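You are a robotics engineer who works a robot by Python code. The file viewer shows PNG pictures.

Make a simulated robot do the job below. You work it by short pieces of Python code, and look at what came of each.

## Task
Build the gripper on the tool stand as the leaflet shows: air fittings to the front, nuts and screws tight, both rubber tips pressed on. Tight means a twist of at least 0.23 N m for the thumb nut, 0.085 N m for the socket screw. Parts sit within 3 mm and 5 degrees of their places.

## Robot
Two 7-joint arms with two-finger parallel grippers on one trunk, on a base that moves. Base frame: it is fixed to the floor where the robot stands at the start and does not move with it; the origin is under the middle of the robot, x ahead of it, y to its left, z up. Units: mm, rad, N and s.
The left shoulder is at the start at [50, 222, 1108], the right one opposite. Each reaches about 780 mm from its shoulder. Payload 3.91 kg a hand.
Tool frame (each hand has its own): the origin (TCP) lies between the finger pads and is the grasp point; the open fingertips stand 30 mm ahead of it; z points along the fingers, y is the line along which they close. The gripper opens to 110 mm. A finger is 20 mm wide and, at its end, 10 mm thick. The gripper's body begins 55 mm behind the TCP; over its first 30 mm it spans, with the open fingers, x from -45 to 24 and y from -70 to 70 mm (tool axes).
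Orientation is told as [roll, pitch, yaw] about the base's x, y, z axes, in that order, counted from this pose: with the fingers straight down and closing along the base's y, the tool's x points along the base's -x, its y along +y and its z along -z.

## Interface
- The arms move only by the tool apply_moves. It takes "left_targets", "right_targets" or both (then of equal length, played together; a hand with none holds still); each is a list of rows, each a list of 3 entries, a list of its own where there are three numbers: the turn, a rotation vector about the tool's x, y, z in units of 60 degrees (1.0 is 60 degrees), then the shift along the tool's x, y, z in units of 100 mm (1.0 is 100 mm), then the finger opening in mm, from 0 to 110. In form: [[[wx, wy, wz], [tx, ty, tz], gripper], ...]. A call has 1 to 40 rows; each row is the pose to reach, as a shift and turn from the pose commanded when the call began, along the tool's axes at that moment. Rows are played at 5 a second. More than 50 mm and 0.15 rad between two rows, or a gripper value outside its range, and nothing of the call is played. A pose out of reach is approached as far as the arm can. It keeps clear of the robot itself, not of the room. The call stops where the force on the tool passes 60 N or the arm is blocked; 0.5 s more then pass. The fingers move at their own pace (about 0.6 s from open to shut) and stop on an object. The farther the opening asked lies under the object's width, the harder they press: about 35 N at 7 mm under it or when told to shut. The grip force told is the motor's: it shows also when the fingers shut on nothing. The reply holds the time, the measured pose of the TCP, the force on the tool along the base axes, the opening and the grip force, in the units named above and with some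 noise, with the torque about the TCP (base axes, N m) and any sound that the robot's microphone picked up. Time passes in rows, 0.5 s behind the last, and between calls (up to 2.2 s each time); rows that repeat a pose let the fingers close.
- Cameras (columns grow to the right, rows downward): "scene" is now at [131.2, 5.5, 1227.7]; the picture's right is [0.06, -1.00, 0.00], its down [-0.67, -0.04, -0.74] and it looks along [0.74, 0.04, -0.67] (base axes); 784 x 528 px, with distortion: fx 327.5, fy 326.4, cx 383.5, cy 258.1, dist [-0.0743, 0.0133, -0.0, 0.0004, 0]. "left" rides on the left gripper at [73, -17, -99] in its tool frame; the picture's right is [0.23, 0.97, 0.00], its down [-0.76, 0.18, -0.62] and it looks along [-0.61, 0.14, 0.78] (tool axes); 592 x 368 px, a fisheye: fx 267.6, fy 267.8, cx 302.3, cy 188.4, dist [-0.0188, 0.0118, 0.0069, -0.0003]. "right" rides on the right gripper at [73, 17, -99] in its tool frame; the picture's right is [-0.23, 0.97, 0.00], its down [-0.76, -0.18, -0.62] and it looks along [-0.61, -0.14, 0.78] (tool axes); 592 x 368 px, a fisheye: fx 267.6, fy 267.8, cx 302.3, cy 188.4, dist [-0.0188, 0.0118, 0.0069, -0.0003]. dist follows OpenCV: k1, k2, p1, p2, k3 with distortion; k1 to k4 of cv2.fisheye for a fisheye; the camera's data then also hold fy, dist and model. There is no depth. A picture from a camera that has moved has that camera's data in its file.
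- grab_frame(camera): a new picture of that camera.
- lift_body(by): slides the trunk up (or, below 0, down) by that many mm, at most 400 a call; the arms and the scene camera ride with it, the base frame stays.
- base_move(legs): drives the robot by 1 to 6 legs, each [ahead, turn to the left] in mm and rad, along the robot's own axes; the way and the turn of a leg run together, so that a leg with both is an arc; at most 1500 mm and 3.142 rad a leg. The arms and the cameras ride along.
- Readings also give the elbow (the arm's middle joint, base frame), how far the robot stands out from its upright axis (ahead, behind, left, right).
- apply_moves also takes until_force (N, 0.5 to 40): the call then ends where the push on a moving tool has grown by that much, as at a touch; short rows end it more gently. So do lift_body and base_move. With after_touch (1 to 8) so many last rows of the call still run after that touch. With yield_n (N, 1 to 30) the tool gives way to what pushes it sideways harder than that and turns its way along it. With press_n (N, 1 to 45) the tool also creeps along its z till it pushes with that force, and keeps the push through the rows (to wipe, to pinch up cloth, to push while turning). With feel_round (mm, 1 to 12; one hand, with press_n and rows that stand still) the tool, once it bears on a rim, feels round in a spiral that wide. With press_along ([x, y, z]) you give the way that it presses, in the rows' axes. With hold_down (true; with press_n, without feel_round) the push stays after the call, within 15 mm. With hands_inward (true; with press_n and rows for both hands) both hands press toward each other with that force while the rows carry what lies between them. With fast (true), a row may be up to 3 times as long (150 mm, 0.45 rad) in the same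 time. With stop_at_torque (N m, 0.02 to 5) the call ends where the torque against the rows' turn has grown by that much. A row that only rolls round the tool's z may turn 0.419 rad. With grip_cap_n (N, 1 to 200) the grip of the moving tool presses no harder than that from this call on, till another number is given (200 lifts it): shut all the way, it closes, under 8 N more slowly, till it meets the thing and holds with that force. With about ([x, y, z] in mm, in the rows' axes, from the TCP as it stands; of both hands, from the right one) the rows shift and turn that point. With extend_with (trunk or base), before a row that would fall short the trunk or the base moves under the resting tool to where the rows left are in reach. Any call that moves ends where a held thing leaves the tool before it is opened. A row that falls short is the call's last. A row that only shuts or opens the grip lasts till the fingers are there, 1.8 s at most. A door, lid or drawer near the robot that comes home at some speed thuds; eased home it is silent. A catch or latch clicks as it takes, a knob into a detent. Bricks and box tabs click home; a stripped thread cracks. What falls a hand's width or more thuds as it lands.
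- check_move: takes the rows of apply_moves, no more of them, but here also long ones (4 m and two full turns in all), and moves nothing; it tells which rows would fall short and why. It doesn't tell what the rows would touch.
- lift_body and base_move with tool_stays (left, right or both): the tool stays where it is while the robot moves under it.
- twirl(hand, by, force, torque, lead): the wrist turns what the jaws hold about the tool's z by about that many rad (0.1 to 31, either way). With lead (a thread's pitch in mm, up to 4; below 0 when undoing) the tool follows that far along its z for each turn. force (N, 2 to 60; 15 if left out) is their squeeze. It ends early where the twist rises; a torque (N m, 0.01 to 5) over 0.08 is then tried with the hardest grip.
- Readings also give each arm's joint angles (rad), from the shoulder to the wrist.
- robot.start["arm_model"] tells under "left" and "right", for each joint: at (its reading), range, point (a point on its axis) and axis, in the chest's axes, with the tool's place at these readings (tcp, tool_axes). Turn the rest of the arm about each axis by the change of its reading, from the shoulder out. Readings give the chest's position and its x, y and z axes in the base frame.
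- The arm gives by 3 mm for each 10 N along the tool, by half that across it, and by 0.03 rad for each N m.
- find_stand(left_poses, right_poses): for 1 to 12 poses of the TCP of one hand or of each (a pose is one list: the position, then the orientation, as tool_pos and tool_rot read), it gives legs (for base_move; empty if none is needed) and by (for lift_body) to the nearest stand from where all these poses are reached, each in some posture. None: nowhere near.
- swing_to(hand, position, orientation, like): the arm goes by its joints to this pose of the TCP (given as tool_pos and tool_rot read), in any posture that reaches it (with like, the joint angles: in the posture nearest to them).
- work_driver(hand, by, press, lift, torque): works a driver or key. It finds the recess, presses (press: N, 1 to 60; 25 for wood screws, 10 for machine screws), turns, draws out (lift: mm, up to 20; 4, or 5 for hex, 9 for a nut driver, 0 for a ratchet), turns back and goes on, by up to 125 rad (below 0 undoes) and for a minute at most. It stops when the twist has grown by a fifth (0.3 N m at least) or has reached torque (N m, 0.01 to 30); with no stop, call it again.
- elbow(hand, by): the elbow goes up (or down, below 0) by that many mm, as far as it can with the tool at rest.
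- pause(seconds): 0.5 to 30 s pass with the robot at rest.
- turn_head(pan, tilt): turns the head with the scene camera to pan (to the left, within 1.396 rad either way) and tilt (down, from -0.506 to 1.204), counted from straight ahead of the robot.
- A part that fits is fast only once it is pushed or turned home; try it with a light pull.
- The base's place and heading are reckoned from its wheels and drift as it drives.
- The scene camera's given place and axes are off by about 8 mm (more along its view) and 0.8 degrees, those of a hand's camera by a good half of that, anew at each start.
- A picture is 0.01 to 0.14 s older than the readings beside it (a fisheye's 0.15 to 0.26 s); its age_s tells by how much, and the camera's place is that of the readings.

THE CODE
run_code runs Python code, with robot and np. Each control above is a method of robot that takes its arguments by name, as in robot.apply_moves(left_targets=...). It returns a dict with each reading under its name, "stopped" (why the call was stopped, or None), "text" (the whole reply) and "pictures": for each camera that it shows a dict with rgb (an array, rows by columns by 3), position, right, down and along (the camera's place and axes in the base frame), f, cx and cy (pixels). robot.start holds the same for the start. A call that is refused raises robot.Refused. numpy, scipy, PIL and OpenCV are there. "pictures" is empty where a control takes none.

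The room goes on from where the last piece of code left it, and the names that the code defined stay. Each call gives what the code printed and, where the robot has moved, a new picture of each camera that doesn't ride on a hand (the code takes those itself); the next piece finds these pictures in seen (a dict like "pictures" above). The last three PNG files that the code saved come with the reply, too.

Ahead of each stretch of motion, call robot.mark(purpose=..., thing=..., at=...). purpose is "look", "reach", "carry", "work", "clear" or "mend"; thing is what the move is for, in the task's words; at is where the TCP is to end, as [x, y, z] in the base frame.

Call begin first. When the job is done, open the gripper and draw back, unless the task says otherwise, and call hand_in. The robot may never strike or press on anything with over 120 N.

Request:
begin()

```text
The code runs in /workdir/runs/start0.
clock: 0.0
left_tool_pos: [435.1, 312.9, 1122.7]
left_tool_rot: [0.0, -0.002, 0.001]
left_wrist_force: [0.0, 0.0, 0.4]
left_wrist_torque: [0.01, 0.02, -0.01]
left_gripper_width: 110.2
left_finger_force: 0.1
left_joint angles: [-0.538, 2.328, 0.744, 1.553, 2.201, -1.627, 0.471]
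left_elbow: [172.6, 430.3, 1282.4]
right_tool_pos: [458.7, -65.1, 1089.4]
right_tool_rot: [-0.002, -0.002, 0.002]
right_wrist_force: [0.0, 0.0, -0.5]
right_wrist_torque: [0.03, -0.01, -0.01]
right_gripper_width: 110.0
right_finger_force: 0.0
right_joint angles: [1.784, 0.332, -1.297, 1.419, -1.412, 1.936, -1.997]
right_elbow: [329.1, -300.4, 1173.6]
trunk travel left (down, up): [-350.0, 132.0]
robot x, y, heading: [-1.8, 2.1, 0.005]
stands out: [504.0, 293.0, 502.0, 369.0]
chest position: [0.1, -0.6, 1108.6]
chest axes: [[1.0, 0.0, 0.0], [0.0, 1.0, 0.0], [0.0, 0.0, 1.0]]
head pan, tilt: [0.059, 0.735]
at 0 s; pictures: scene
```

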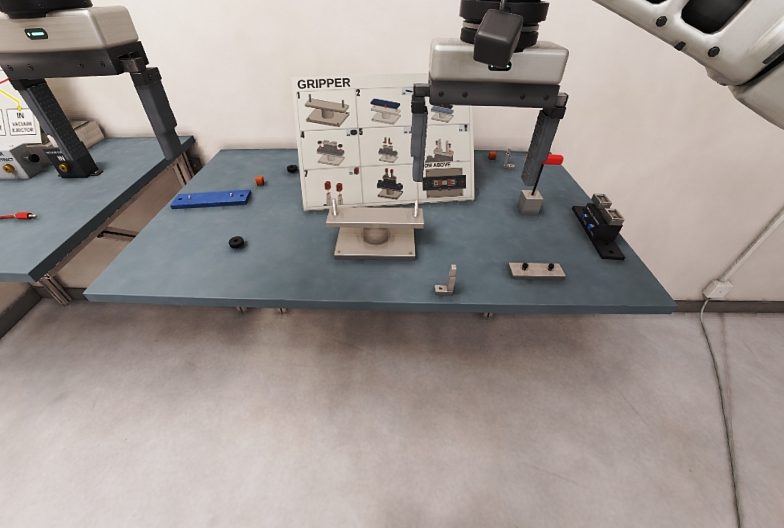

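```python
from PIL import Image
import cv2, json
print(robot.start.keys())
print(robot.start['arm_model'])
def save(p,name,scale=1,box=None):
    im=Image.fromarray(p['rgb'] if isinstance(p,dict) else p)
    if box: im=im.crop(box)
    if scale!=1: im=im.resize((int(im.width*scale),int(im.height*scale)),Image.LANCZOS)
    im.save(name)
r=robot.grab_frame(camera='scene')
print(r.keys()); 
S0=r['pictures']['scene']
print({k:v for k,v in S0.items() if k!='rgb'})
L0=robot.grab_frame(camera='left')['pictures']['left']
R0=robot.grab_frame(camera='right')['pictures']['right']
print({k:v for k,v in R0.items() if k!='rgb'})
save(S0,'s.png',3,(150,60,650,320)); save(L0,'l.png',2); save(R0,'r.png',2)
```

```text
dict_keys(['stopped', 'text', 'clock', 'left_tool_pos', 'left_tool_rot', 'left_wrist_force', 'left_wrist_torque', 'left_gripper_width', 'left_finger_force', 'left_joint angles', 'left_elbow', 'right_tool_pos', 'right_tool_rot', 'right_wrist_force', 'right_wrist_torque', 'right_gripper_width', 'right_finger_force', 'right_joint angles', 'right_elbow', 'trunk travel left (down, up)', 'robot x, y, heading', 'stands out', 'chest position', 'chest axes', 'head pan, tilt', 'pictures', 'arm_model'])
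{'left': {'at': [-0.53739, 2.32862, 0.74421, 1.55247, 2.20156, -1.62717, 0.47124], 'range': [[-1.15192, 2.96706], [-0.40143, 2.56563], [-2.56563, 2.56563], [0.03491, 2.51327], [-2.86234, 2.86234], [-2.00713, 2.00713], [-3.00197, 3.00197]], 'point': [[50.0, 157.8, 0.0], [50.0, 222.2, 0.0], [81.4, 287.1, 52.7], [172.4, 429.1, 176.6], [261.1, 402.1, 193.7], [435.4, 313.5, 204.8], [435.5, 313.6, 149.8]], 'axis': [[0.0, -1.0, 0.0], [0.859, 0.0, -0.5119], [-0.3518, -0.7263, -0.5905], [0.3084, 0.5057, -0.8057], [-0.8901, 0.4522, -0.0569], [-0.4529, -0.8916, -0.0009], [-0.0008, -0.0006, 1.0]], 'slides': [False, False, False, False, False, False, False], 'tcp': [435.6, 313.7, 14.8], 'tool_axes': [[-1.0, -0.0013, -0.0008], [-0.0013, 1.0, 0.0006], [0.0008, 0.0006, -1.0]]}, 'right': {'at': [1.78373, 0.33196, -1.29678, 1.41948, -1.4118, 1.93609, -1.99596], 'range': [[-1.15192, 2.96706], [-0.40143, 2.56563], [-2.56563, 2.56563], [0.03491, 2.51327], [-2.86234, 2.86234], [-2.00713, 2.00713], [-3.00197, 3.00197]], 'point': [[50.0, -157.8, 0.0], [50.0, -222.2, 0.0], [132.5, -251.3, 17.8], [330.0, -301.0, 66.1], [383.1, -231.8, 101.9], [458.7, -65.2, 171.9], [458.6, -65.2, 116.9]], 'axis': [[0.0, -1.0, 0.0], [0.2113, 0.0, -0.9774], [0.9241, -0.3259, 0.1998], [-0.2896, -0.2559, 0.9223], [0.3859, 0.8506, 0.3571], [-0.9107, 0.4131, 0.0003], [-0.0003, 0.0001, -1.0]], 'slides': [False, False, False, False, False, False, False], 'tcp': [458.6, -65.2, -18.1], 'tool_axes': [[-1.0, 0.0006, 0.0003], [0.0006, 1.0, 0.0001], [-0.0003, 0.0001, -1.0]]}}
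dict_keys(['stopped', 'text', 'taken', 'pictures'])
{'position': array([ 131.2,    5.5, 1227.7]), 'right': array([ 0.0598, -0.9982,  0.    ]), 'down': array([-0.6691, -0.0401, -0.7421]), 'along': array([ 0.7408,  0.0444, -0.6703]), 'f': 327.5, 'cx': 383.5, 'cy': 258.1, 'fy': 326.4, 'dist': array([-0.0743,  0.0133, -0.    ,  0.0004,  0.    ]), 'model': 'radial', 'age_s': 0.095}
{'position': array([ 385.7,  -49.4, 1187.6]), 'right': array([0.2285, 0.9735, 0.0024]), 'down': array([ 0.7619, -0.1804,  0.622 ]), 'along': array([ 0.6061, -0.1403, -0.783 ]), 'f': 267.6, 'cx': 302.3, 'cy': 188.4, 'fy': 267.8, 'dist': array([-0.0188,  0.0118,  0.0069, -0.0003]), 'model': 'fisheye', 'age_s': 0.21}
at 0 s; pictures: s.png, l.png, r.png
```

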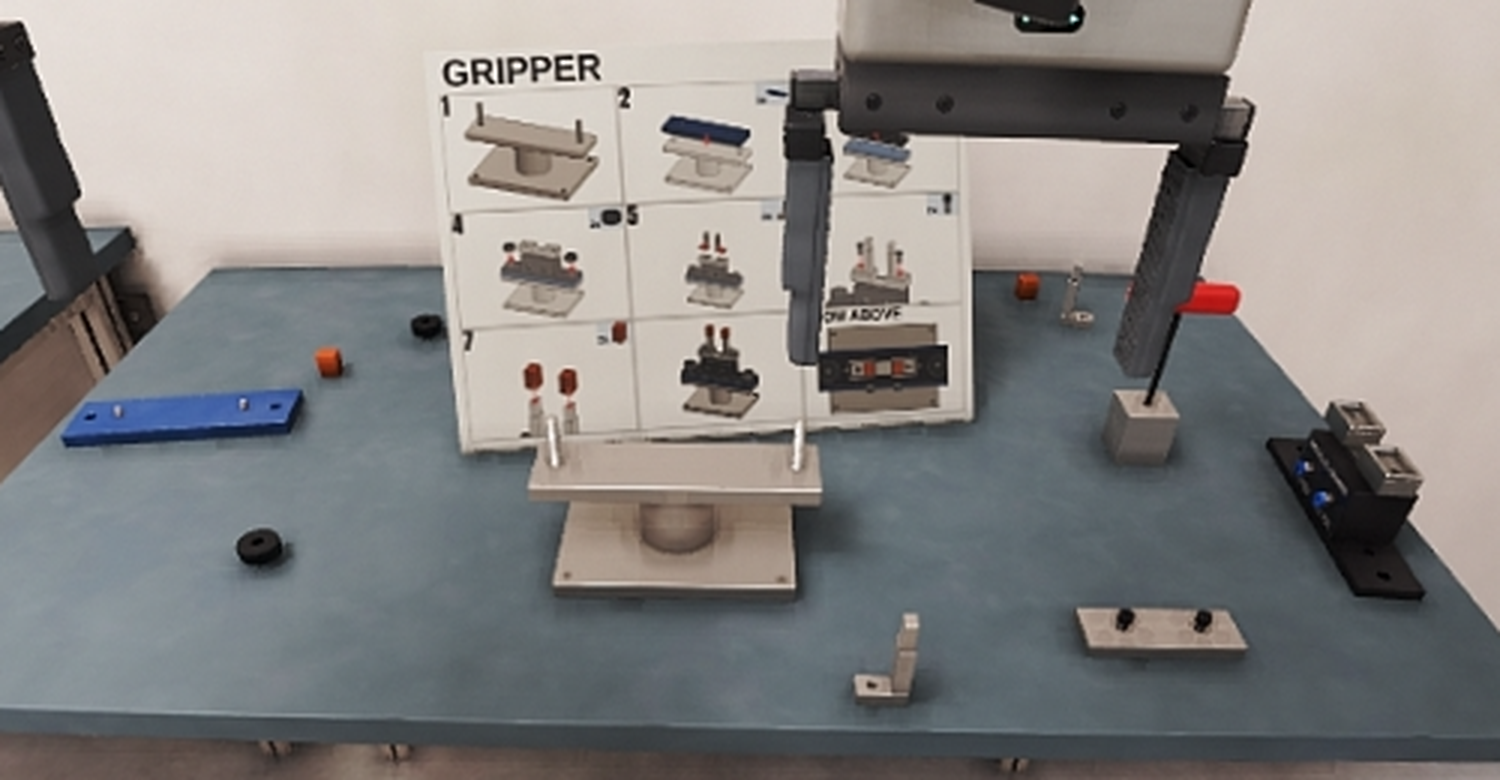

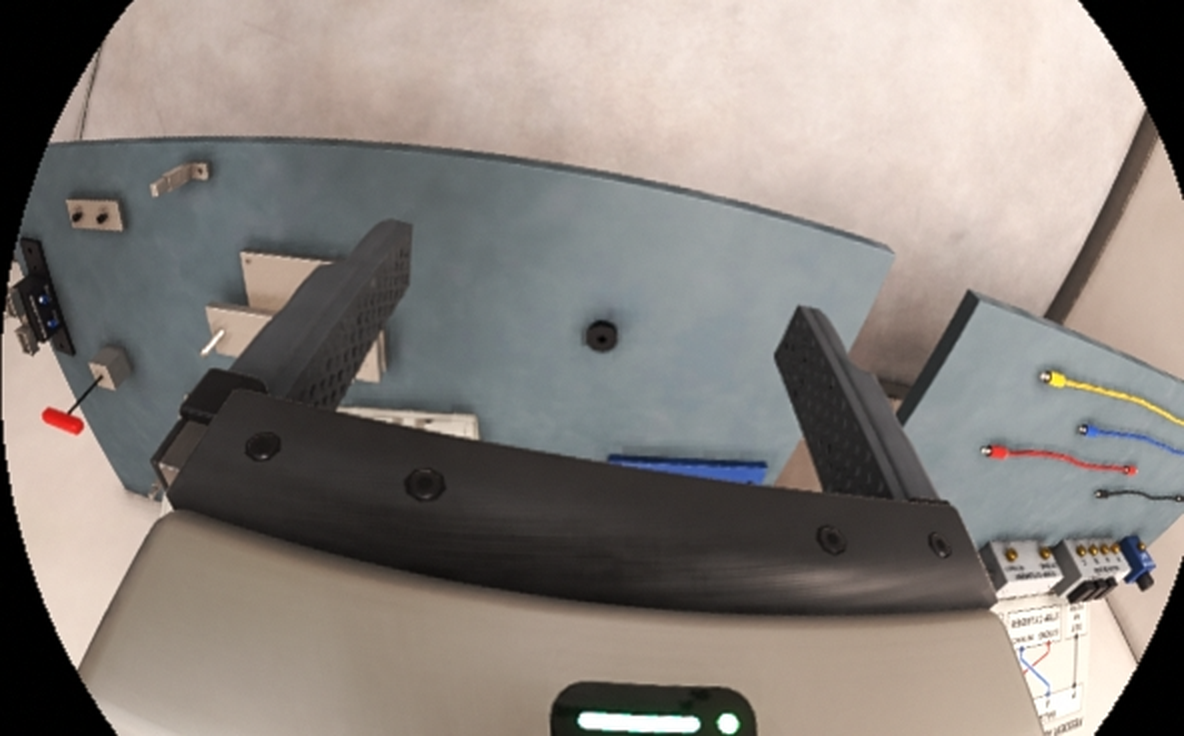

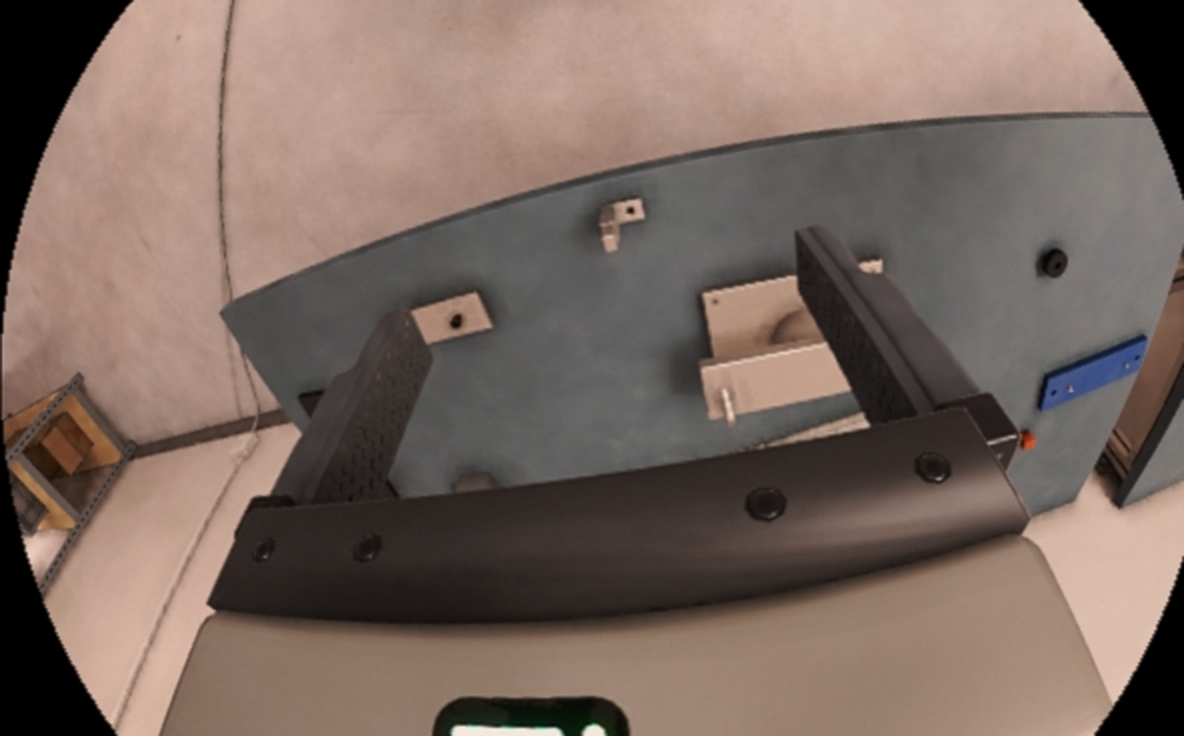

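```python
def grab(cam,n=1):
    ps=[robot.grab_frame(camera=cam)['pictures'][cam] for i in range(n)]
    p=dict(ps[-1]); p['rgb']=np.clip(np.mean([q['rgb'].astype(float) for q in ps],0)+0.5,0,255).astype(np.uint8)
    return p
S0=grab('scene',8); L0=grab('left',6); R0=grab('right',6)
save(S0,'s.png',7,(285,65,485,220))
save(S0,'s2.png',7,(420,130,640,305))
save(S0,'s3.png',6,(160,150,430,270))
```

```text
at 0 s; pictures: s.png, s2.png, s3.png
```

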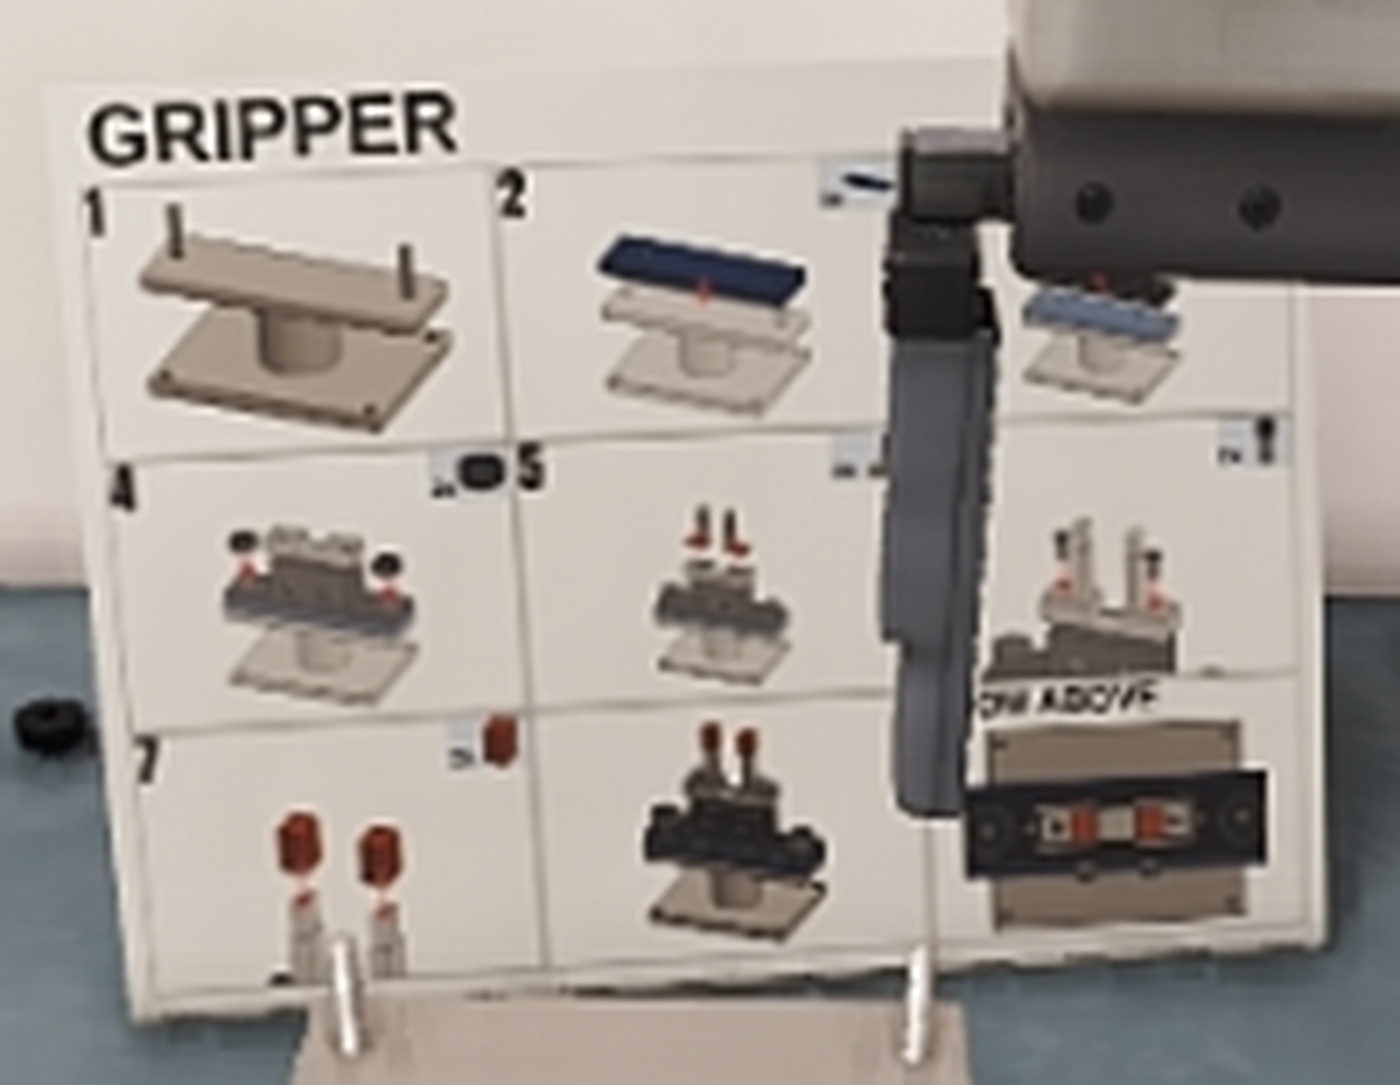

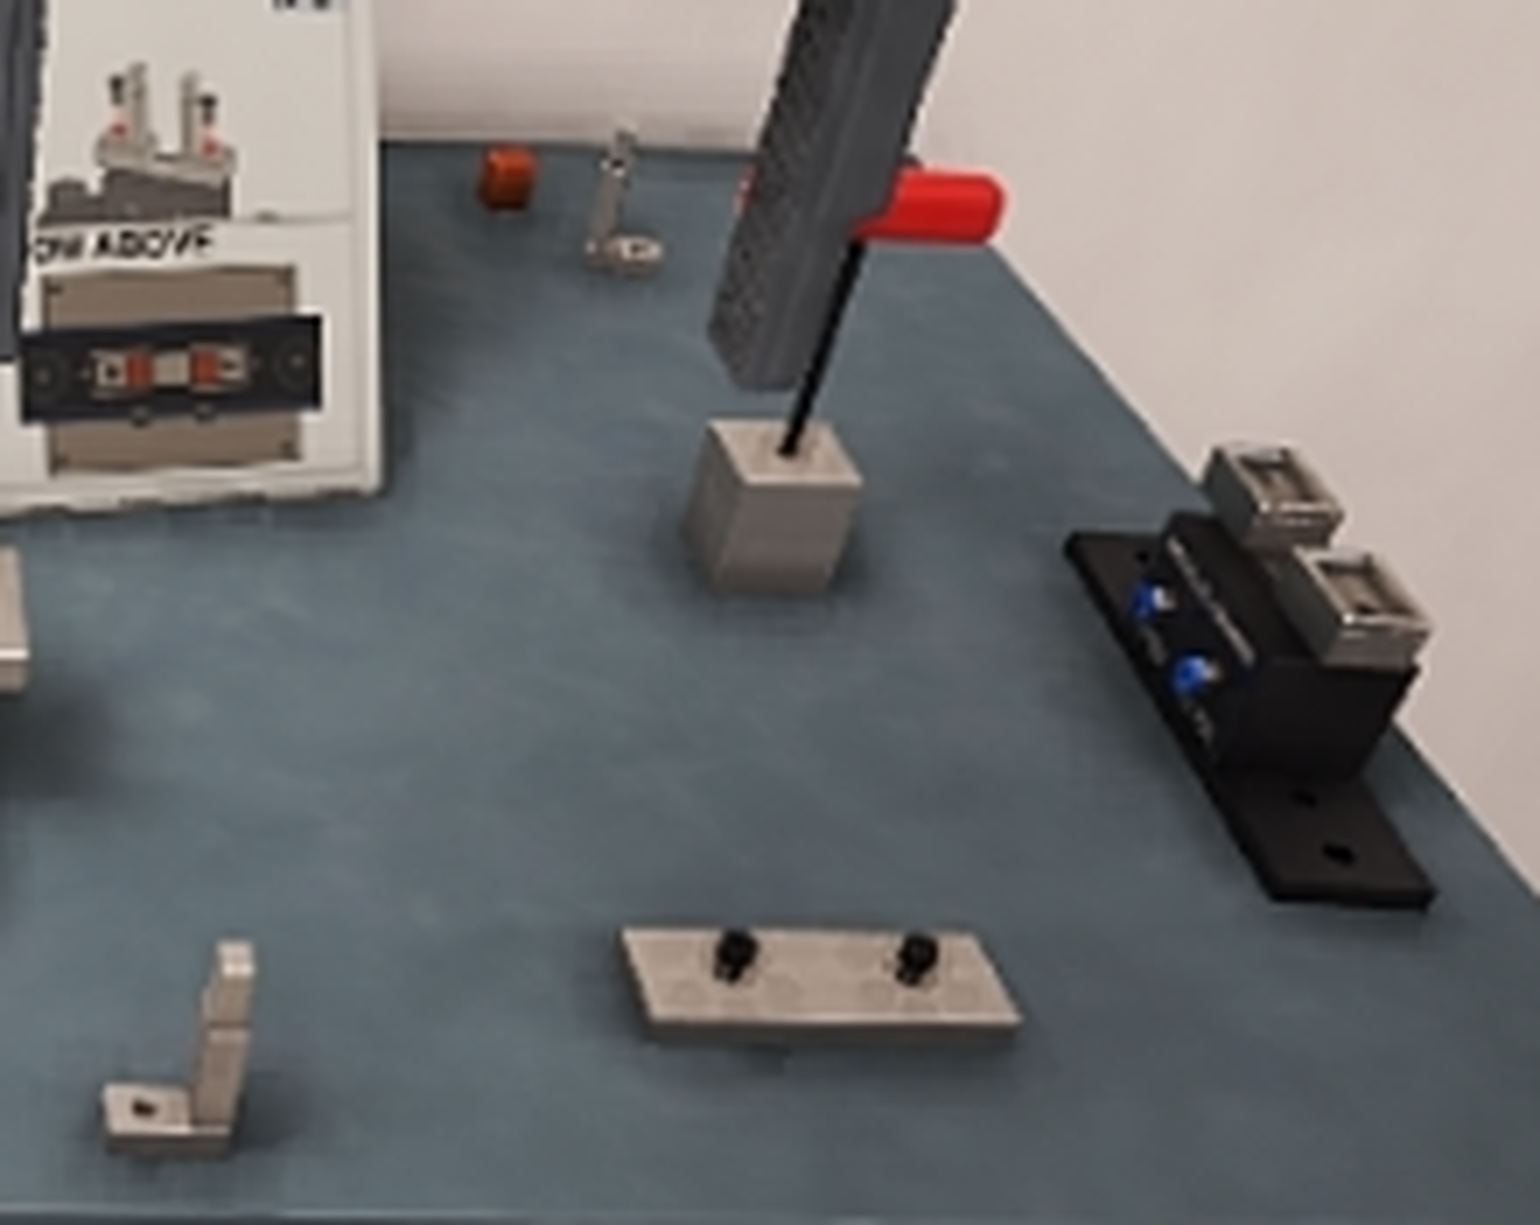

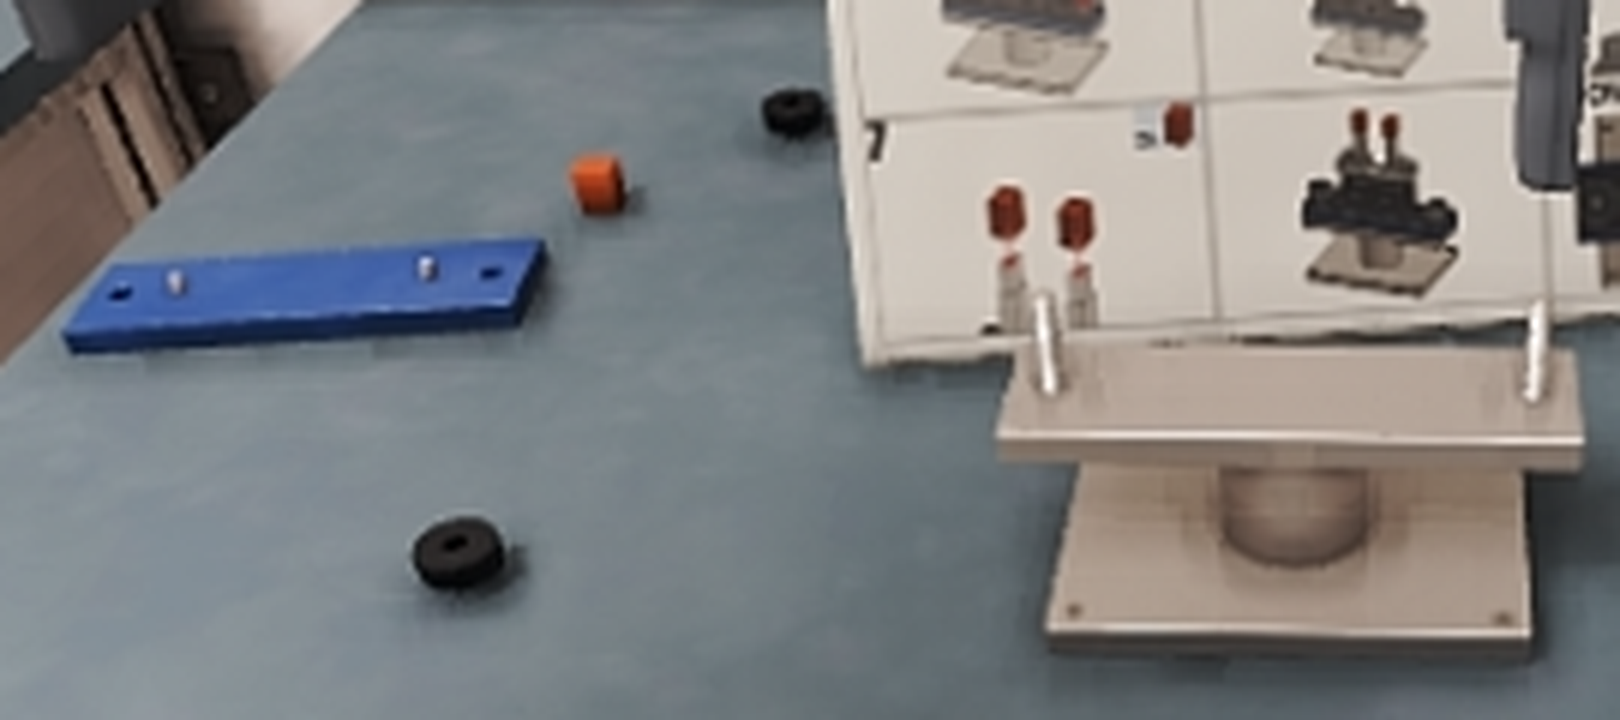

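```python
from scipy.spatial.transform import Rotation as Rot
from scipy.optimize import least_squares
np.set_printoptions(precision=2,suppress=True,linewidth=160)
def KD(p): return np.array([[p['f'],0,p['cx']],[0,p['fy'],p['cy']],[0,0,1.]]),np.array(p['dist'],float)
def camR(p): return np.array([p['right'],p['down'],p['along']],float).T
def ray(p,uv):
    K,D=KD(p); a=np.array(uv,float).reshape(-1,1,2)
    if p['model']=='fisheye': n=cv2.fisheye.undistortPoints(a,K,D[:4].reshape(4,1))
    else: n=cv2.undistortPoints(a,K,D)
    n=n.reshape(-1,2); d=np.c_[n,np.ones(len(n))]@camR(p).T
    d/=np.linalg.norm(d,axis=1)[:,None]
    return d[0] if np.ndim(uv)==1 else d
def proj(p,X):
    K,D=KD(p); Xc=(np.array(X,float).reshape(-1,3)-p['position'])@camR(p)
    if p['model']=='fisheye':
        r=np.hypot(Xc[:,0],Xc[:,1]); th=np.arctan2(r,Xc[:,2]); td=th*(1+D[0]*th**2+D[1]*th**4+D[2]*th**6+D[3]*th**8)
        s=td/np.maximum(r,1e-9); u=np.c_[K[0,0]*Xc[:,0]*s+K[0,2],K[1,1]*Xc[:,1]*s+K[1,2]]
    else:
        u=cv2.projectPoints(Xc.reshape(-1,1,3),np.zeros(3),np.zeros(3),K,D)[0].reshape(-1,2)
    return u[0] if np.ndim(X)==1 else u
def onz(p,uv,z):
    d=ray(p,uv); o=np.array(p['position'],float)
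    if d.ndim==1: return o+d*(z-o[2])/d[2]
    return o+d*((z-o[2])/d[:,2])[:,None]
def tri(*obs):
    A=np.zeros((3,3));b=np.zeros(3)
    for p,uv in obs:
        d=ray(p,uv);M=np.eye(3)-np.outer(d,d);A+=M;b+=M@p['position']
    X=np.linalg.solve(A,b)
    return X,[np.round(proj(p,X)-uv,1).tolist() for p,uv in obs]
def crop(p,c,half,scale,name,pts=None,gain=1.0,gam=1.0):
    # crop about c with ticks
    x0,y0=int(c[0]-half[0]),int(c[1]-half[1]); x1,y1=int(c[0]+half[0]),int(c[1]+half[1])
    a=(np.clip((p['rgb']/255.)**gam*gain,0,1)*255).astype(np.uint8)
    im=Image.fromarray(a).crop((x0,y0,x1,y1)).resize(((x1-x0)*scale,(y1-y0)*scale),Image.BICUBIC)
    from PIL import ImageDraw
    d=ImageDraw.Draw(im); st=10 if scale>=5 else 20
    for x in range((x0//st+1)*st,x1,st):
        X=(x-x0+.5)*scale; d.line([X,0,X,8],fill=(255,255,0)); d.text((X+2,8),str(x),fill=(255,255,0))
    for y in range((y0//st+1)*st,y1,st):
        Y=(y-y0+.5)*scale; d.line([0,Y,8,Y],fill=(255,255,0)); d.text((10,Y-5),str(y),fill=(255,255,0))
    if pts is not None:
        for q in pts:
            X=(q[0]-x0+.5)*scale;Y=(q[1]-y0+.5)*scale
            d.line([X-4,Y,X+4,Y],fill=(0,255,0)); d.line([X,Y-4,X,Y+4],fill=(0,255,0))
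    if name: im.save(name)
    return im
def sc(box,scale,px): return [box[0]+(px[0]+.5)/scale-.5, box[1]+(px[1]+.5)/scale-.5]
b3=(160,150);b2=(420,130)
h=lambda x,y:[x/2-.25,y/2-.25]
print('nut1',tri((S0,sc(b3,6,(456,543))),(L0,h(601,338)),(R0,h(1056,263))))
print('finger1 hole',tri((S0,sc(b2,7,(144,1107))),(L0,h(201,171)),(R0,h(630,210))))
print('stud R top',tri((S0,sc(b3,6,(1540,303))),(L0,h(203,352)),(R0,h(731,422))))
print('table FL',tri((S0,[84,293]),(L0,h(893,253))))
print('table FR',tri((S0,[679,307]),(R0,h(221,314))))
print('blue hole R',tri((S0,sc(b3,6,(490,272))),(R0,h(1053,392))))
print('blue hole L',tri((S0,sc(b3,6,(119,292))),(R0,h(1141,354))))
print('screw 1',tri((S0,sc(b2,7,(738,945))),(L0,h(100,217)),(R0,h(456,322))))
print('tip L',tri((S0,sc(b3,6,(598,185))),(R0,h(1028,440))))
print('stand base FR',tri((S0,sc(b3,6,(1503,618))),(L0,h(248,261)),(R0,h(715,301))))
```

```text
nut1 (array([641.37, 355.78, 803.94]), [[-3.8, -1.4], [-1.4, -0.0], [-2.6, -0.6]])
finger1 hole (array([533.16, -66.94, 796.64]), [[-2.7, 0.4], [-0.6, 0.2], [-2.3, 0.7]])
stud R top (array([676.87, -21.38, 891.13]), [[-1.9, -1.1], [-0.1, 0.4], [-2.6, -1.4]])
table FL (array([491.05, 617.87, 775.55]), [[-4.1, 1.1], [-3.0, 1.1]])
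table FR (array([ 523.08, -511.13,  778.52]), [[-2.4, 0.8], [-1.4, 0.9]])
blue hole R (array([819.27, 408.78, 809.68]), [[-1.7, -2.8], [-2.1, -2.2]])
blue hole L (array([772.67, 543.66, 827.97]), [[-2.0, -3.6], [-2.4, -2.7]])
screw 1 (array([ 591.82, -232.15,  806.33]), [[-1.9, 0.9], [-0.4, 0.5], [-1.4, 0.4]])
tip L (array([887.49, 385.1 , 816.24]), [[-1.8, -3.6], [-2.4, -2.9]])
stand base FR (array([626.07, -13.46, 799.11]), [[-2.3, -0.6], [-0.2, -0.0], [-2.5, -0.2]])
at 0 s; pictures: none, as the robot has not moved
```

```python
for i in range(4):
    p=robot.grab_frame(camera='left')['pictures']['left']; print(p['position'],p['along']*1000,p['right']*1000)
for i in range(3):
    p=robot.grab_frame(camera='scene')['pictures']['scene']; print(p['position'],p['along']*1000)
ZT=790
pts={'nut1':(sc(b3,6,(456,543)),10),'nut2':(sc(b3,6,(791,101)),10),'tipL':(sc(b3,6,(598,185)),10),'tipR':(sc(b2,7,(508,180)),10),
'blueR':(sc(b3,6,(490,272)),10),'blueL':(sc(b3,6,(119,292)),10),'f1':(sc(b2,7,(144,1107)),7),'f2':(sc(b2,7,(637,249)),7),
'key block top':(sc(b2,7,(788,453)),40),'scr1':(sc(b2,7,(738,945)),22),'scr2':(sc(b2,7,(918,945)),22),'body hole near':(sc(b2,7,(1338,853)),8),'body hole far':(sc(b2,7,(1143,555)),8),
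'studL':(sc(b3,6,(1049,392)),62),'studR':(sc(b3,6,(1533,400)),62),'leaf BL':(sc(b3,6,(868,365)),0),'leaf BR':(sc(b2,7,(380,492)),0),
'tFL':([84,293],0),'tFR':([679,307],0),'tBL':([220,149],0),'tBR':(sc(b2,7,(915,155)),0)}
for k,(uv,hh) in pts.items(): print(k,onz(S0,uv,ZT+hh))
```

```text
[ 361.3  295.9 1222.1] [ 607.3  144.1 -781.4] [-229.5  973.3    1.2]
[ 361.3  295.9 1222.1] [ 607.3  144.1 -781.4] [-229.5  973.3    1.2]
[ 361.3  295.9 1222.1] [ 607.3  144.1 -781.4] [-229.5  973.3    1.2]
[ 361.3  295.9 1222.1] [ 607.3  144.1 -781.4] [-229.5  973.3    1.2]
[ 131.2    5.5 1227.7] [ 740.8   44.4 -670.3]
[ 131.2    5.5 1227.7] [ 740.8   44.4 -670.3]
[ 131.2    5.5 1227.7] [ 740.8   44.4 -670.3]
nut1 [642.03 348.88 800.  ]
nut2 [982.23 322.   800.  ]
tipL [897.32 387.66 800.  ]
tipR [1094.32 -270.03  800.  ]
blueR [821.62 408.16 800.  ]
blueL [800.37 565.94 800.  ]
f1 [534.16 -71.76 797.  ]
f2 [1037.5  -313.99  797.  ]
key block top [ 817.28 -305.49  830.  ]
scr1 [ 588.35 -233.22  812.  ]
scr2 [ 591.24 -283.06  812.  ]
body hole near [ 654.98 -435.38  798.  ]
body hole far [ 814.03 -439.15  798.  ]
studL [670.36 136.78 852.  ]
studR [675.19 -25.13 852.  ]
leaf BL [774.3 234.3 790. ]
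leaf BR [ 846.85 -178.68  790.  ]
tFL [482.96 591.97 790.  ]
tFR [ 515.28 -503.72  790.  ]
tBL [1121.54  606.49  790.  ]
tBR [1164.52 -475.95  790.  ]
at 0 s; pictures: none, as the robot has not moved
```

```python
tests={'stand':dict(left_poses=[[673,136,900,0,0,0]],right_poses=[[673,-25,900,0,0,0]]),
'nut2':dict(left_poses=[[982,322,820,0,0,0]]),
'tipR':dict(right_poses=[[1094,-270,820,0,0,0]]),
'tipR tilt':dict(right_poses=[[1094,-270,820,0,-0.6,0]]),
'f2':dict(right_poses=[[1037,-314,850,0,0,0]]),
'all':dict(left_poses=[[673,136,900,0,0,0],[982,322,820,0,0,0],[811,487,820,0,0,0]],right_poses=[[673,-25,900,0,0,0],[735,-437,850,0,0,0]])}
for k,v in tests.items():
    try:
        r=robot.find_stand(**v); print(k,r['text'])
    except Exception as e: print(k,'ERR',e)
for uv in [(240,310),(283,311),(488,316)]: print(onz(S0,uv,0))
save(S0,'s.png',3,(0,200,560,340))
```

```text
stand legs: [[225.0, 0.0]]
by: 0.0
nut2 legs: [[0.0, 0.644], [375.0, 0.0], [0.0, -1.691]]
by: -200.0
tipR legs: [[0.0, -0.852], [797.3, 0.0], [0.0, 2.423]]
by: -200.0
tipR tilt legs: [[0.0, -0.197], [382.4, 0.0], [0.0, 0.721]]
by: -200.0
f2 legs: [[0.0, -0.675], [480.2, 0.0], [0.0, 2.246]]
by: -200.0
all legs: [[375.0, 0.0], [0.0, -0.262]]
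by: -200.0
[1072.63  755.34    0.  ]
[1081.54  543.67    0.  ]
[1109.77 -429.08    0.  ]
at 0 s; pictures: scene, s.png
```

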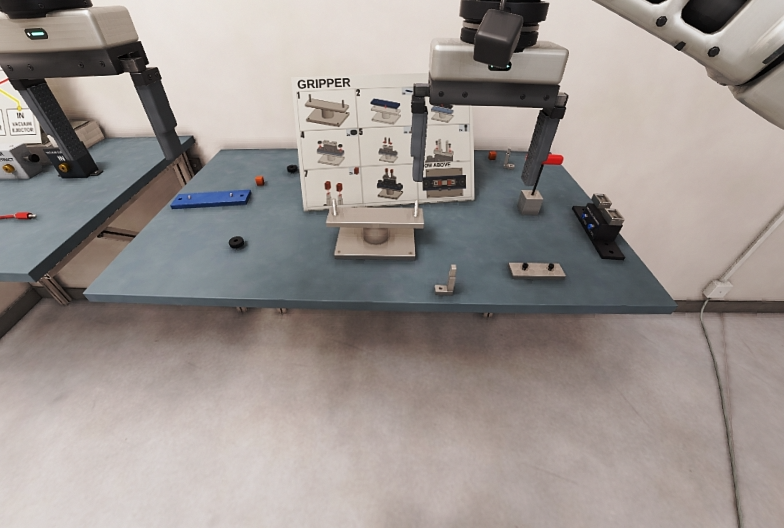

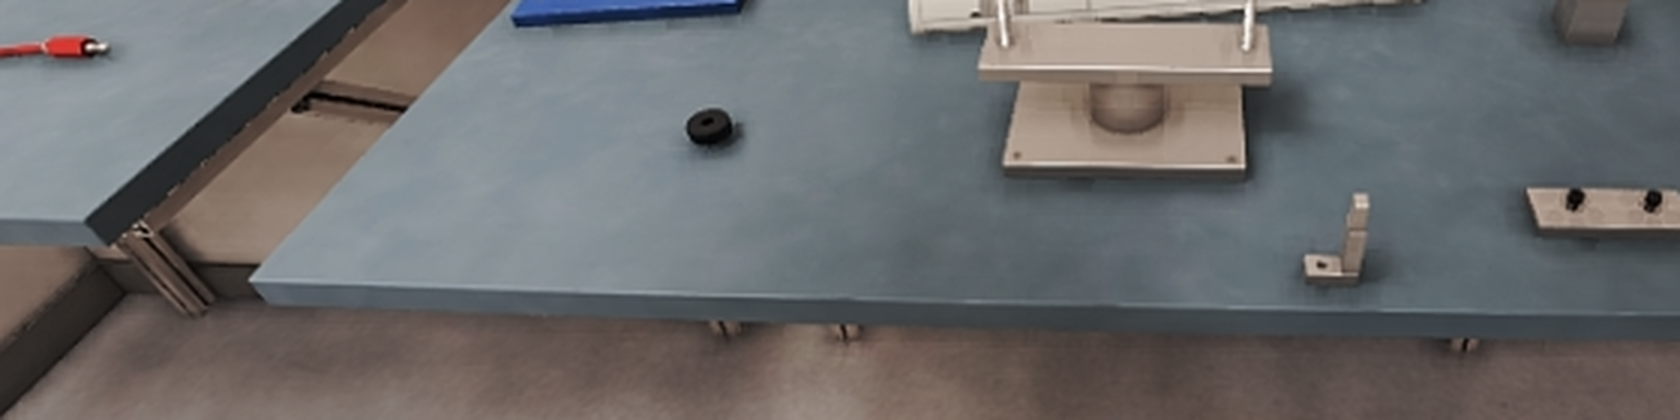

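```python
R0m=np.diag([-1.,1,-1])
def RPY(r,p,y): return Rot.from_euler('xyz',[r,p,y]).as_matrix()@R0m
def toRPY(R): return Rot.from_matrix(R@R0m.T).as_euler('xyz')
def Yaw(y): return RPY(0,0,y)
last=dict(robot.start)
def meas(hand,r=None):
    r=r or last
    return np.array(r[hand+'_tool_pos'],float),RPY(*r[hand+'_tool_rot'])
def row(p0,Ra,p,R,g):
    w=Rot.from_matrix(Ra.T@R).as_rotvec()/(np.pi/3); t=Ra.T@(np.array(p,float)-p0)/100
    return [w.tolist(),t.tolist(),float(g)]
def chk(hand,poses,g=60):
    p0,Ra=meas(hand)
    rows=[row(p0,Ra,p,R,g) for p,R in poses]
    return robot.check_move(**{hand+'_targets':rows})['text']
for yaw in (0,np.pi/2,-np.pi/2):
    print('yaw',yaw)
    print(chk('right',[([x,-30,850],Yaw(yaw)) for x in (350,300,270,240,220,200,180,160,140)]))
```

```text
yaw 0
right hand would fall short: row 8, 9 (row 8: the arm would meet the robot's body; short by 9.0 mm and 0.0 rad; no clear posture reaches the last pose from here; it does with the base -100.0 mm ahead and 0.0 to the left; it does with the tool turned by [0.0, 0.262, 0.0] rad about the base axes; with extend_with the robot looks for a place from which the rows are in reach)
yaw 1.5707963267948966
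right hand would fall short: row 1, 8, 9 (row 1: joint 7 at its end (1 is at the shoulder); short by 25.0 mm and 0.157 rad; no clear posture reaches the last pose from here; it does with the base -100.0 mm ahead and 0.0 to the left; with extend_with the robot looks for a place from which the rows are in reach)
yaw -1.5707963267948966
right hand would fall short: row 8, 9 (row 8: the arm would meet the robot's body; short by 12.0 mm and 0.0 rad; no clear posture reaches the last pose from here; it does with the base -100.0 mm ahead and 0.0 to the left; with extend_with the robot looks for a place from which the rows are in reach)
at 0 s; pictures: scene
```

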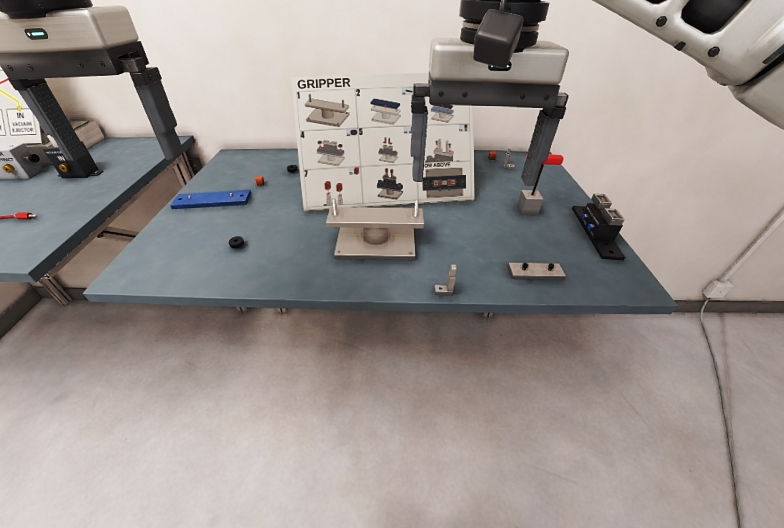

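```python
def emu(B,p,R):
    Rz=Rot.from_euler('z',B[2]).as_matrix()
    q=Rz.T@(np.array(p,float)-[B[0],B[1],B[3] if len(B)>3 else 0])
    return q,Rz.T@R
A=(350,10,-0.1)
pi=np.pi
for s in (1,-1):
    y=s*pi/2
    P=[([811,487,950],Yaw(y+.13)),([811,487,822],Yaw(y+.13)),([811,487,950],Yaw(y+.13)),([673,56,950],Yaw(y+.03)),([673,56,880],Yaw(y+.03)),([642,349,950],Yaw(0)),([642,349,822],Yaw(0)),([670,137,950],Yaw(0)),([670,137,900],Yaw(0)),([900,380,950],Yaw(0)),([982,322,822],Yaw(0)),([800,380,950],Yaw(0)),([675,-25,1030],Yaw(0)),([675,-25,900],Yaw(0))]
    print('L',s,chk('left',[emu(A,*q) for q in P]))
for y in (0,-pi/2,-pi):
    P=[([735,-437,980],Yaw(y)),([735,-437,850],Yaw(y)),([735,-437,1000],Yaw(y)),([673,56,1000],Yaw(y+pi/2)),([673,56,920],Yaw(y+pi/2))]
    print('R',y,chk('right',[emu(A,*q) for q in P]))
for y in (0,-pi/2,pi/2):
    P=[([673,56,1000],Yaw(y)),([534,-72,950],Yaw(y)),([534,-72,860],Yaw(y)),([534,-72,1000],Yaw(y)),([673,80,1030],Yaw(y)),([673,80,980],Yaw(y))]
    print('f1',y,chk('right',[emu(A,*q) for q in P]))
# leaflet top
BL=onz(S0,sc(b3,6,(868,365)),790); d=ray(S0,(292,77))
for t in range(700,900,20):
    X=S0['position']+t*d; print(X,np.linalg.norm(X-BL),(X-BL)@np.array([73,-413,0])/419)
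```

```text
L 1 left hand would fall short: row 4, 5, 6, 11, 12, 13, 14 (row 4: joint 2, 7 at its end (1 is at the shoulder); short by 53.0 mm and 0.017 rad; another posture of the arm reaches the last pose; with extend_with the robot looks for a place from which the rows are in reach)
L -1 left hand would fall short: row 4, 5, 6, 11, 12, 13, 14 (row 4: joint 1, 2 at its end (1 is at the shoulder); short by 11.0 mm and 0.0 rad; another posture of the arm reaches the last pose; with extend_with the robot looks for a place from which the rows are in reach)
R 0 right hand would fall short: row 4, 5 (row 4: joint 7 at its end (1 is at the shoulder); short by 12.0 mm and 0.052 rad; another posture of the arm reaches the last pose; with extend_with the robot looks for a place from which the rows are in reach)
R -1.5707963267948966 every row is in reach
R -3.141592653589793 every row is in reach
f1 0 right hand would fall short: row 2, 3, 4 (row 2: the arm would meet the robot's body; short by 21.0 mm and 0.0 rad; another posture of the arm reaches the last pose; with extend_with the robot looks for a place from which the rows are in reach)
f1 -1.5707963267948966 right hand would fall short: row 2, 3 (row 2: joint 4 at its end (1 is at the shoulder); short by 4.0 mm and 0.0 rad; another posture of the arm reaches the last pose; with extend_with the robot looks for a place from which the rows are in reach)
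f1 1.5707963267948966 right hand would fall short: row 1, 4, 5, 6 (row 1: joint 7 at its end (1 is at the shoulder); short by 8.0 mm and 0.07 rad; another posture of the arm reaches the last pose; with extend_with the robot looks for a place from which the rows are in reach)
[ 783.24  214.56 1082.32] 293.12270922379355 21.014770875238447
[ 801.87  220.53 1078.17] 289.80995567027963 18.373032597968884
[ 820.5   226.5  1074.01] 287.851868412422 15.731294320699329
[ 839.13  232.48 1069.86] 287.2761491865188 13.089556043429761
[ 857.76  238.45 1065.71] 288.0910856558178 10.447817766160234
[ 876.39  244.42 1061.55] 290.28496581335475 7.806079488890666
[ 895.02  250.39 1057.4 ] 293.82690332944907 5.164341211621139
[ 913.65  256.37 1053.24] 298.6689419124226 2.5226029343515166
[ 932.28  262.34 1049.09] 304.74911748190317 -0.11913534291798243
[ 950.91  268.31 1044.94] 311.9950518019664 -2.7608736201874815
at 0 s; pictures: scene
```

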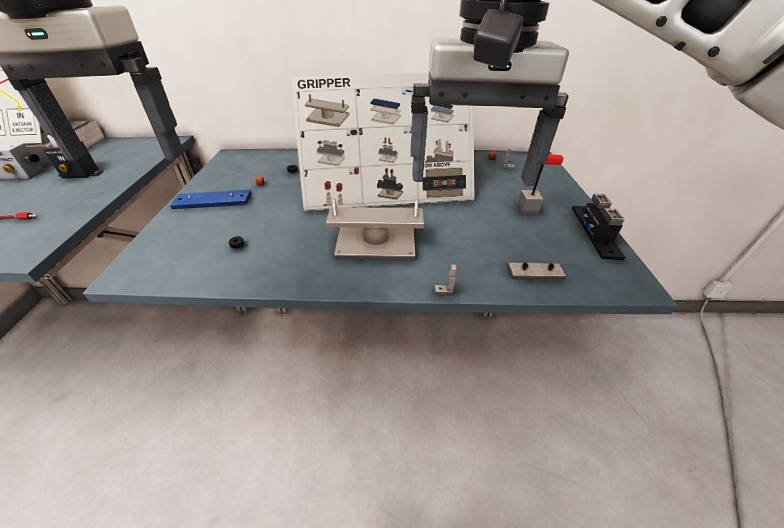

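```python
AM=robot.start['arm_model']
def fk(hand,q,full=False):
    m=AM[hand]; R=np.eye(3); t=np.zeros(3); P=[];Ax=[]
    for i in range(7):
        a=np.array(m['axis'][i]);a=a/np.linalg.norm(a);c=np.array(m['point'][i])
        P.append(R@c+t);Ax.append(R@a)
        Ri=Rot.from_rotvec(a*(q[i]-m['at'][i])).as_matrix()
        t=R@(c-Ri@c)+t; R=R@Ri
    p=R@np.array(m['tcp'])+t; Rt=R@np.array(m['tool_axes']).T
    return (p,Rt,np.array(P),np.array(Ax)) if full else (p,Rt)
def ik(hand,p,R,q0,w=0.0,it=60):
    rg=np.array(AM[hand]['range']); q=np.array(q0,float); mid=rg.mean(1); hw=(rg[:,1]-rg[:,0])/2
    for k in range(it):
        pp,Rt,P,Ax=fk(hand,q,True)
        e=np.r_[(p-pp)/300,Rot.from_matrix(R@Rt.T).as_rotvec()]
        J=np.r_[np.cross(Ax,pp-P).T/300,Ax.T]
        Ji=J.T@np.linalg.inv(J@J.T+1e-4*np.eye(6))
        g=-((q-mid)/hw)**5
        dq=Ji@e+w*(np.eye(7)-Ji@J)@g
        dq*=min(1,0.3/max(1e-9,abs(dq).max()))
        q=np.clip(q+dq,rg[:,0],rg[:,1])
    pp,Rt,P,Ax=fk(hand,q,True)
    return q,np.linalg.norm(p-pp),np.min(np.minimum(q-rg[:,0],rg[:,1]-q)),P[3]
def chest(B,p,R,zc=1108.6):
    q,Rr=emu(B,p,R); return q-[0,0,zc],Rr
def track(hand,B,poses,q0,zc=1108.6):
    q=q0
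    for p,R in poses:
        q,e,mg,el=ik(hand,*chest(B,p,R,zc),q,w=0.3)
        print(p,'yaw%.2f'%toRPY(R)[2],q,'err%.1f marg%.2f'%(e,mg),'elb',el.round())
    return q
qL=np.array([1.78,0.5,1.3,1.42,1.4,1.9,0.4])
for q0 in ([1.5,0.6,1.3,1.4,1.4,1.9,0],[1.5,0.6,-1.3,1.4,-1.4,1.9,0],[1.5,.6,1.3,1.4,-1.4,-1.9,0],[1.5,.6,-1.3,1.4,1.4,-1.9,0]):
    print(ik('left',*chest(A,[811,487,950],Yaw(0)),q0,w=.3,it=200))
```

```text
(array([1.83, 0.01, 1.78, 1.42, 1.28, 1.41, 1.86]), np.float64(0.0019671732658594837), np.float64(0.40927257266802153), array([338.72, 244.11,  71.68]))
(array([ 1.6 ,  1.39, -1.5 ,  1.42, -1.58,  1.67, -3.  ]), np.float64(0.010461402979641498), np.float64(0.0), array([123.94, 511.17,   3.55]))
(array([ 1.75, -0.01,  1.68,  1.42, -1.76, -1.49, -1.3 ]), np.float64(0.0020950136983751747), np.float64(0.39632001473837236), array([343.53, 240.55,  49.76]))
(array([ 1.54,  1.39, -1.43,  1.42,  1.55, -1.68,  0.14]), np.float64(0.003098348315878322), np.float64(0.3280382845177312), array([124.19, 511.12,   0.63]))
at 0 s; pictures: none, as the robot has not moved
```

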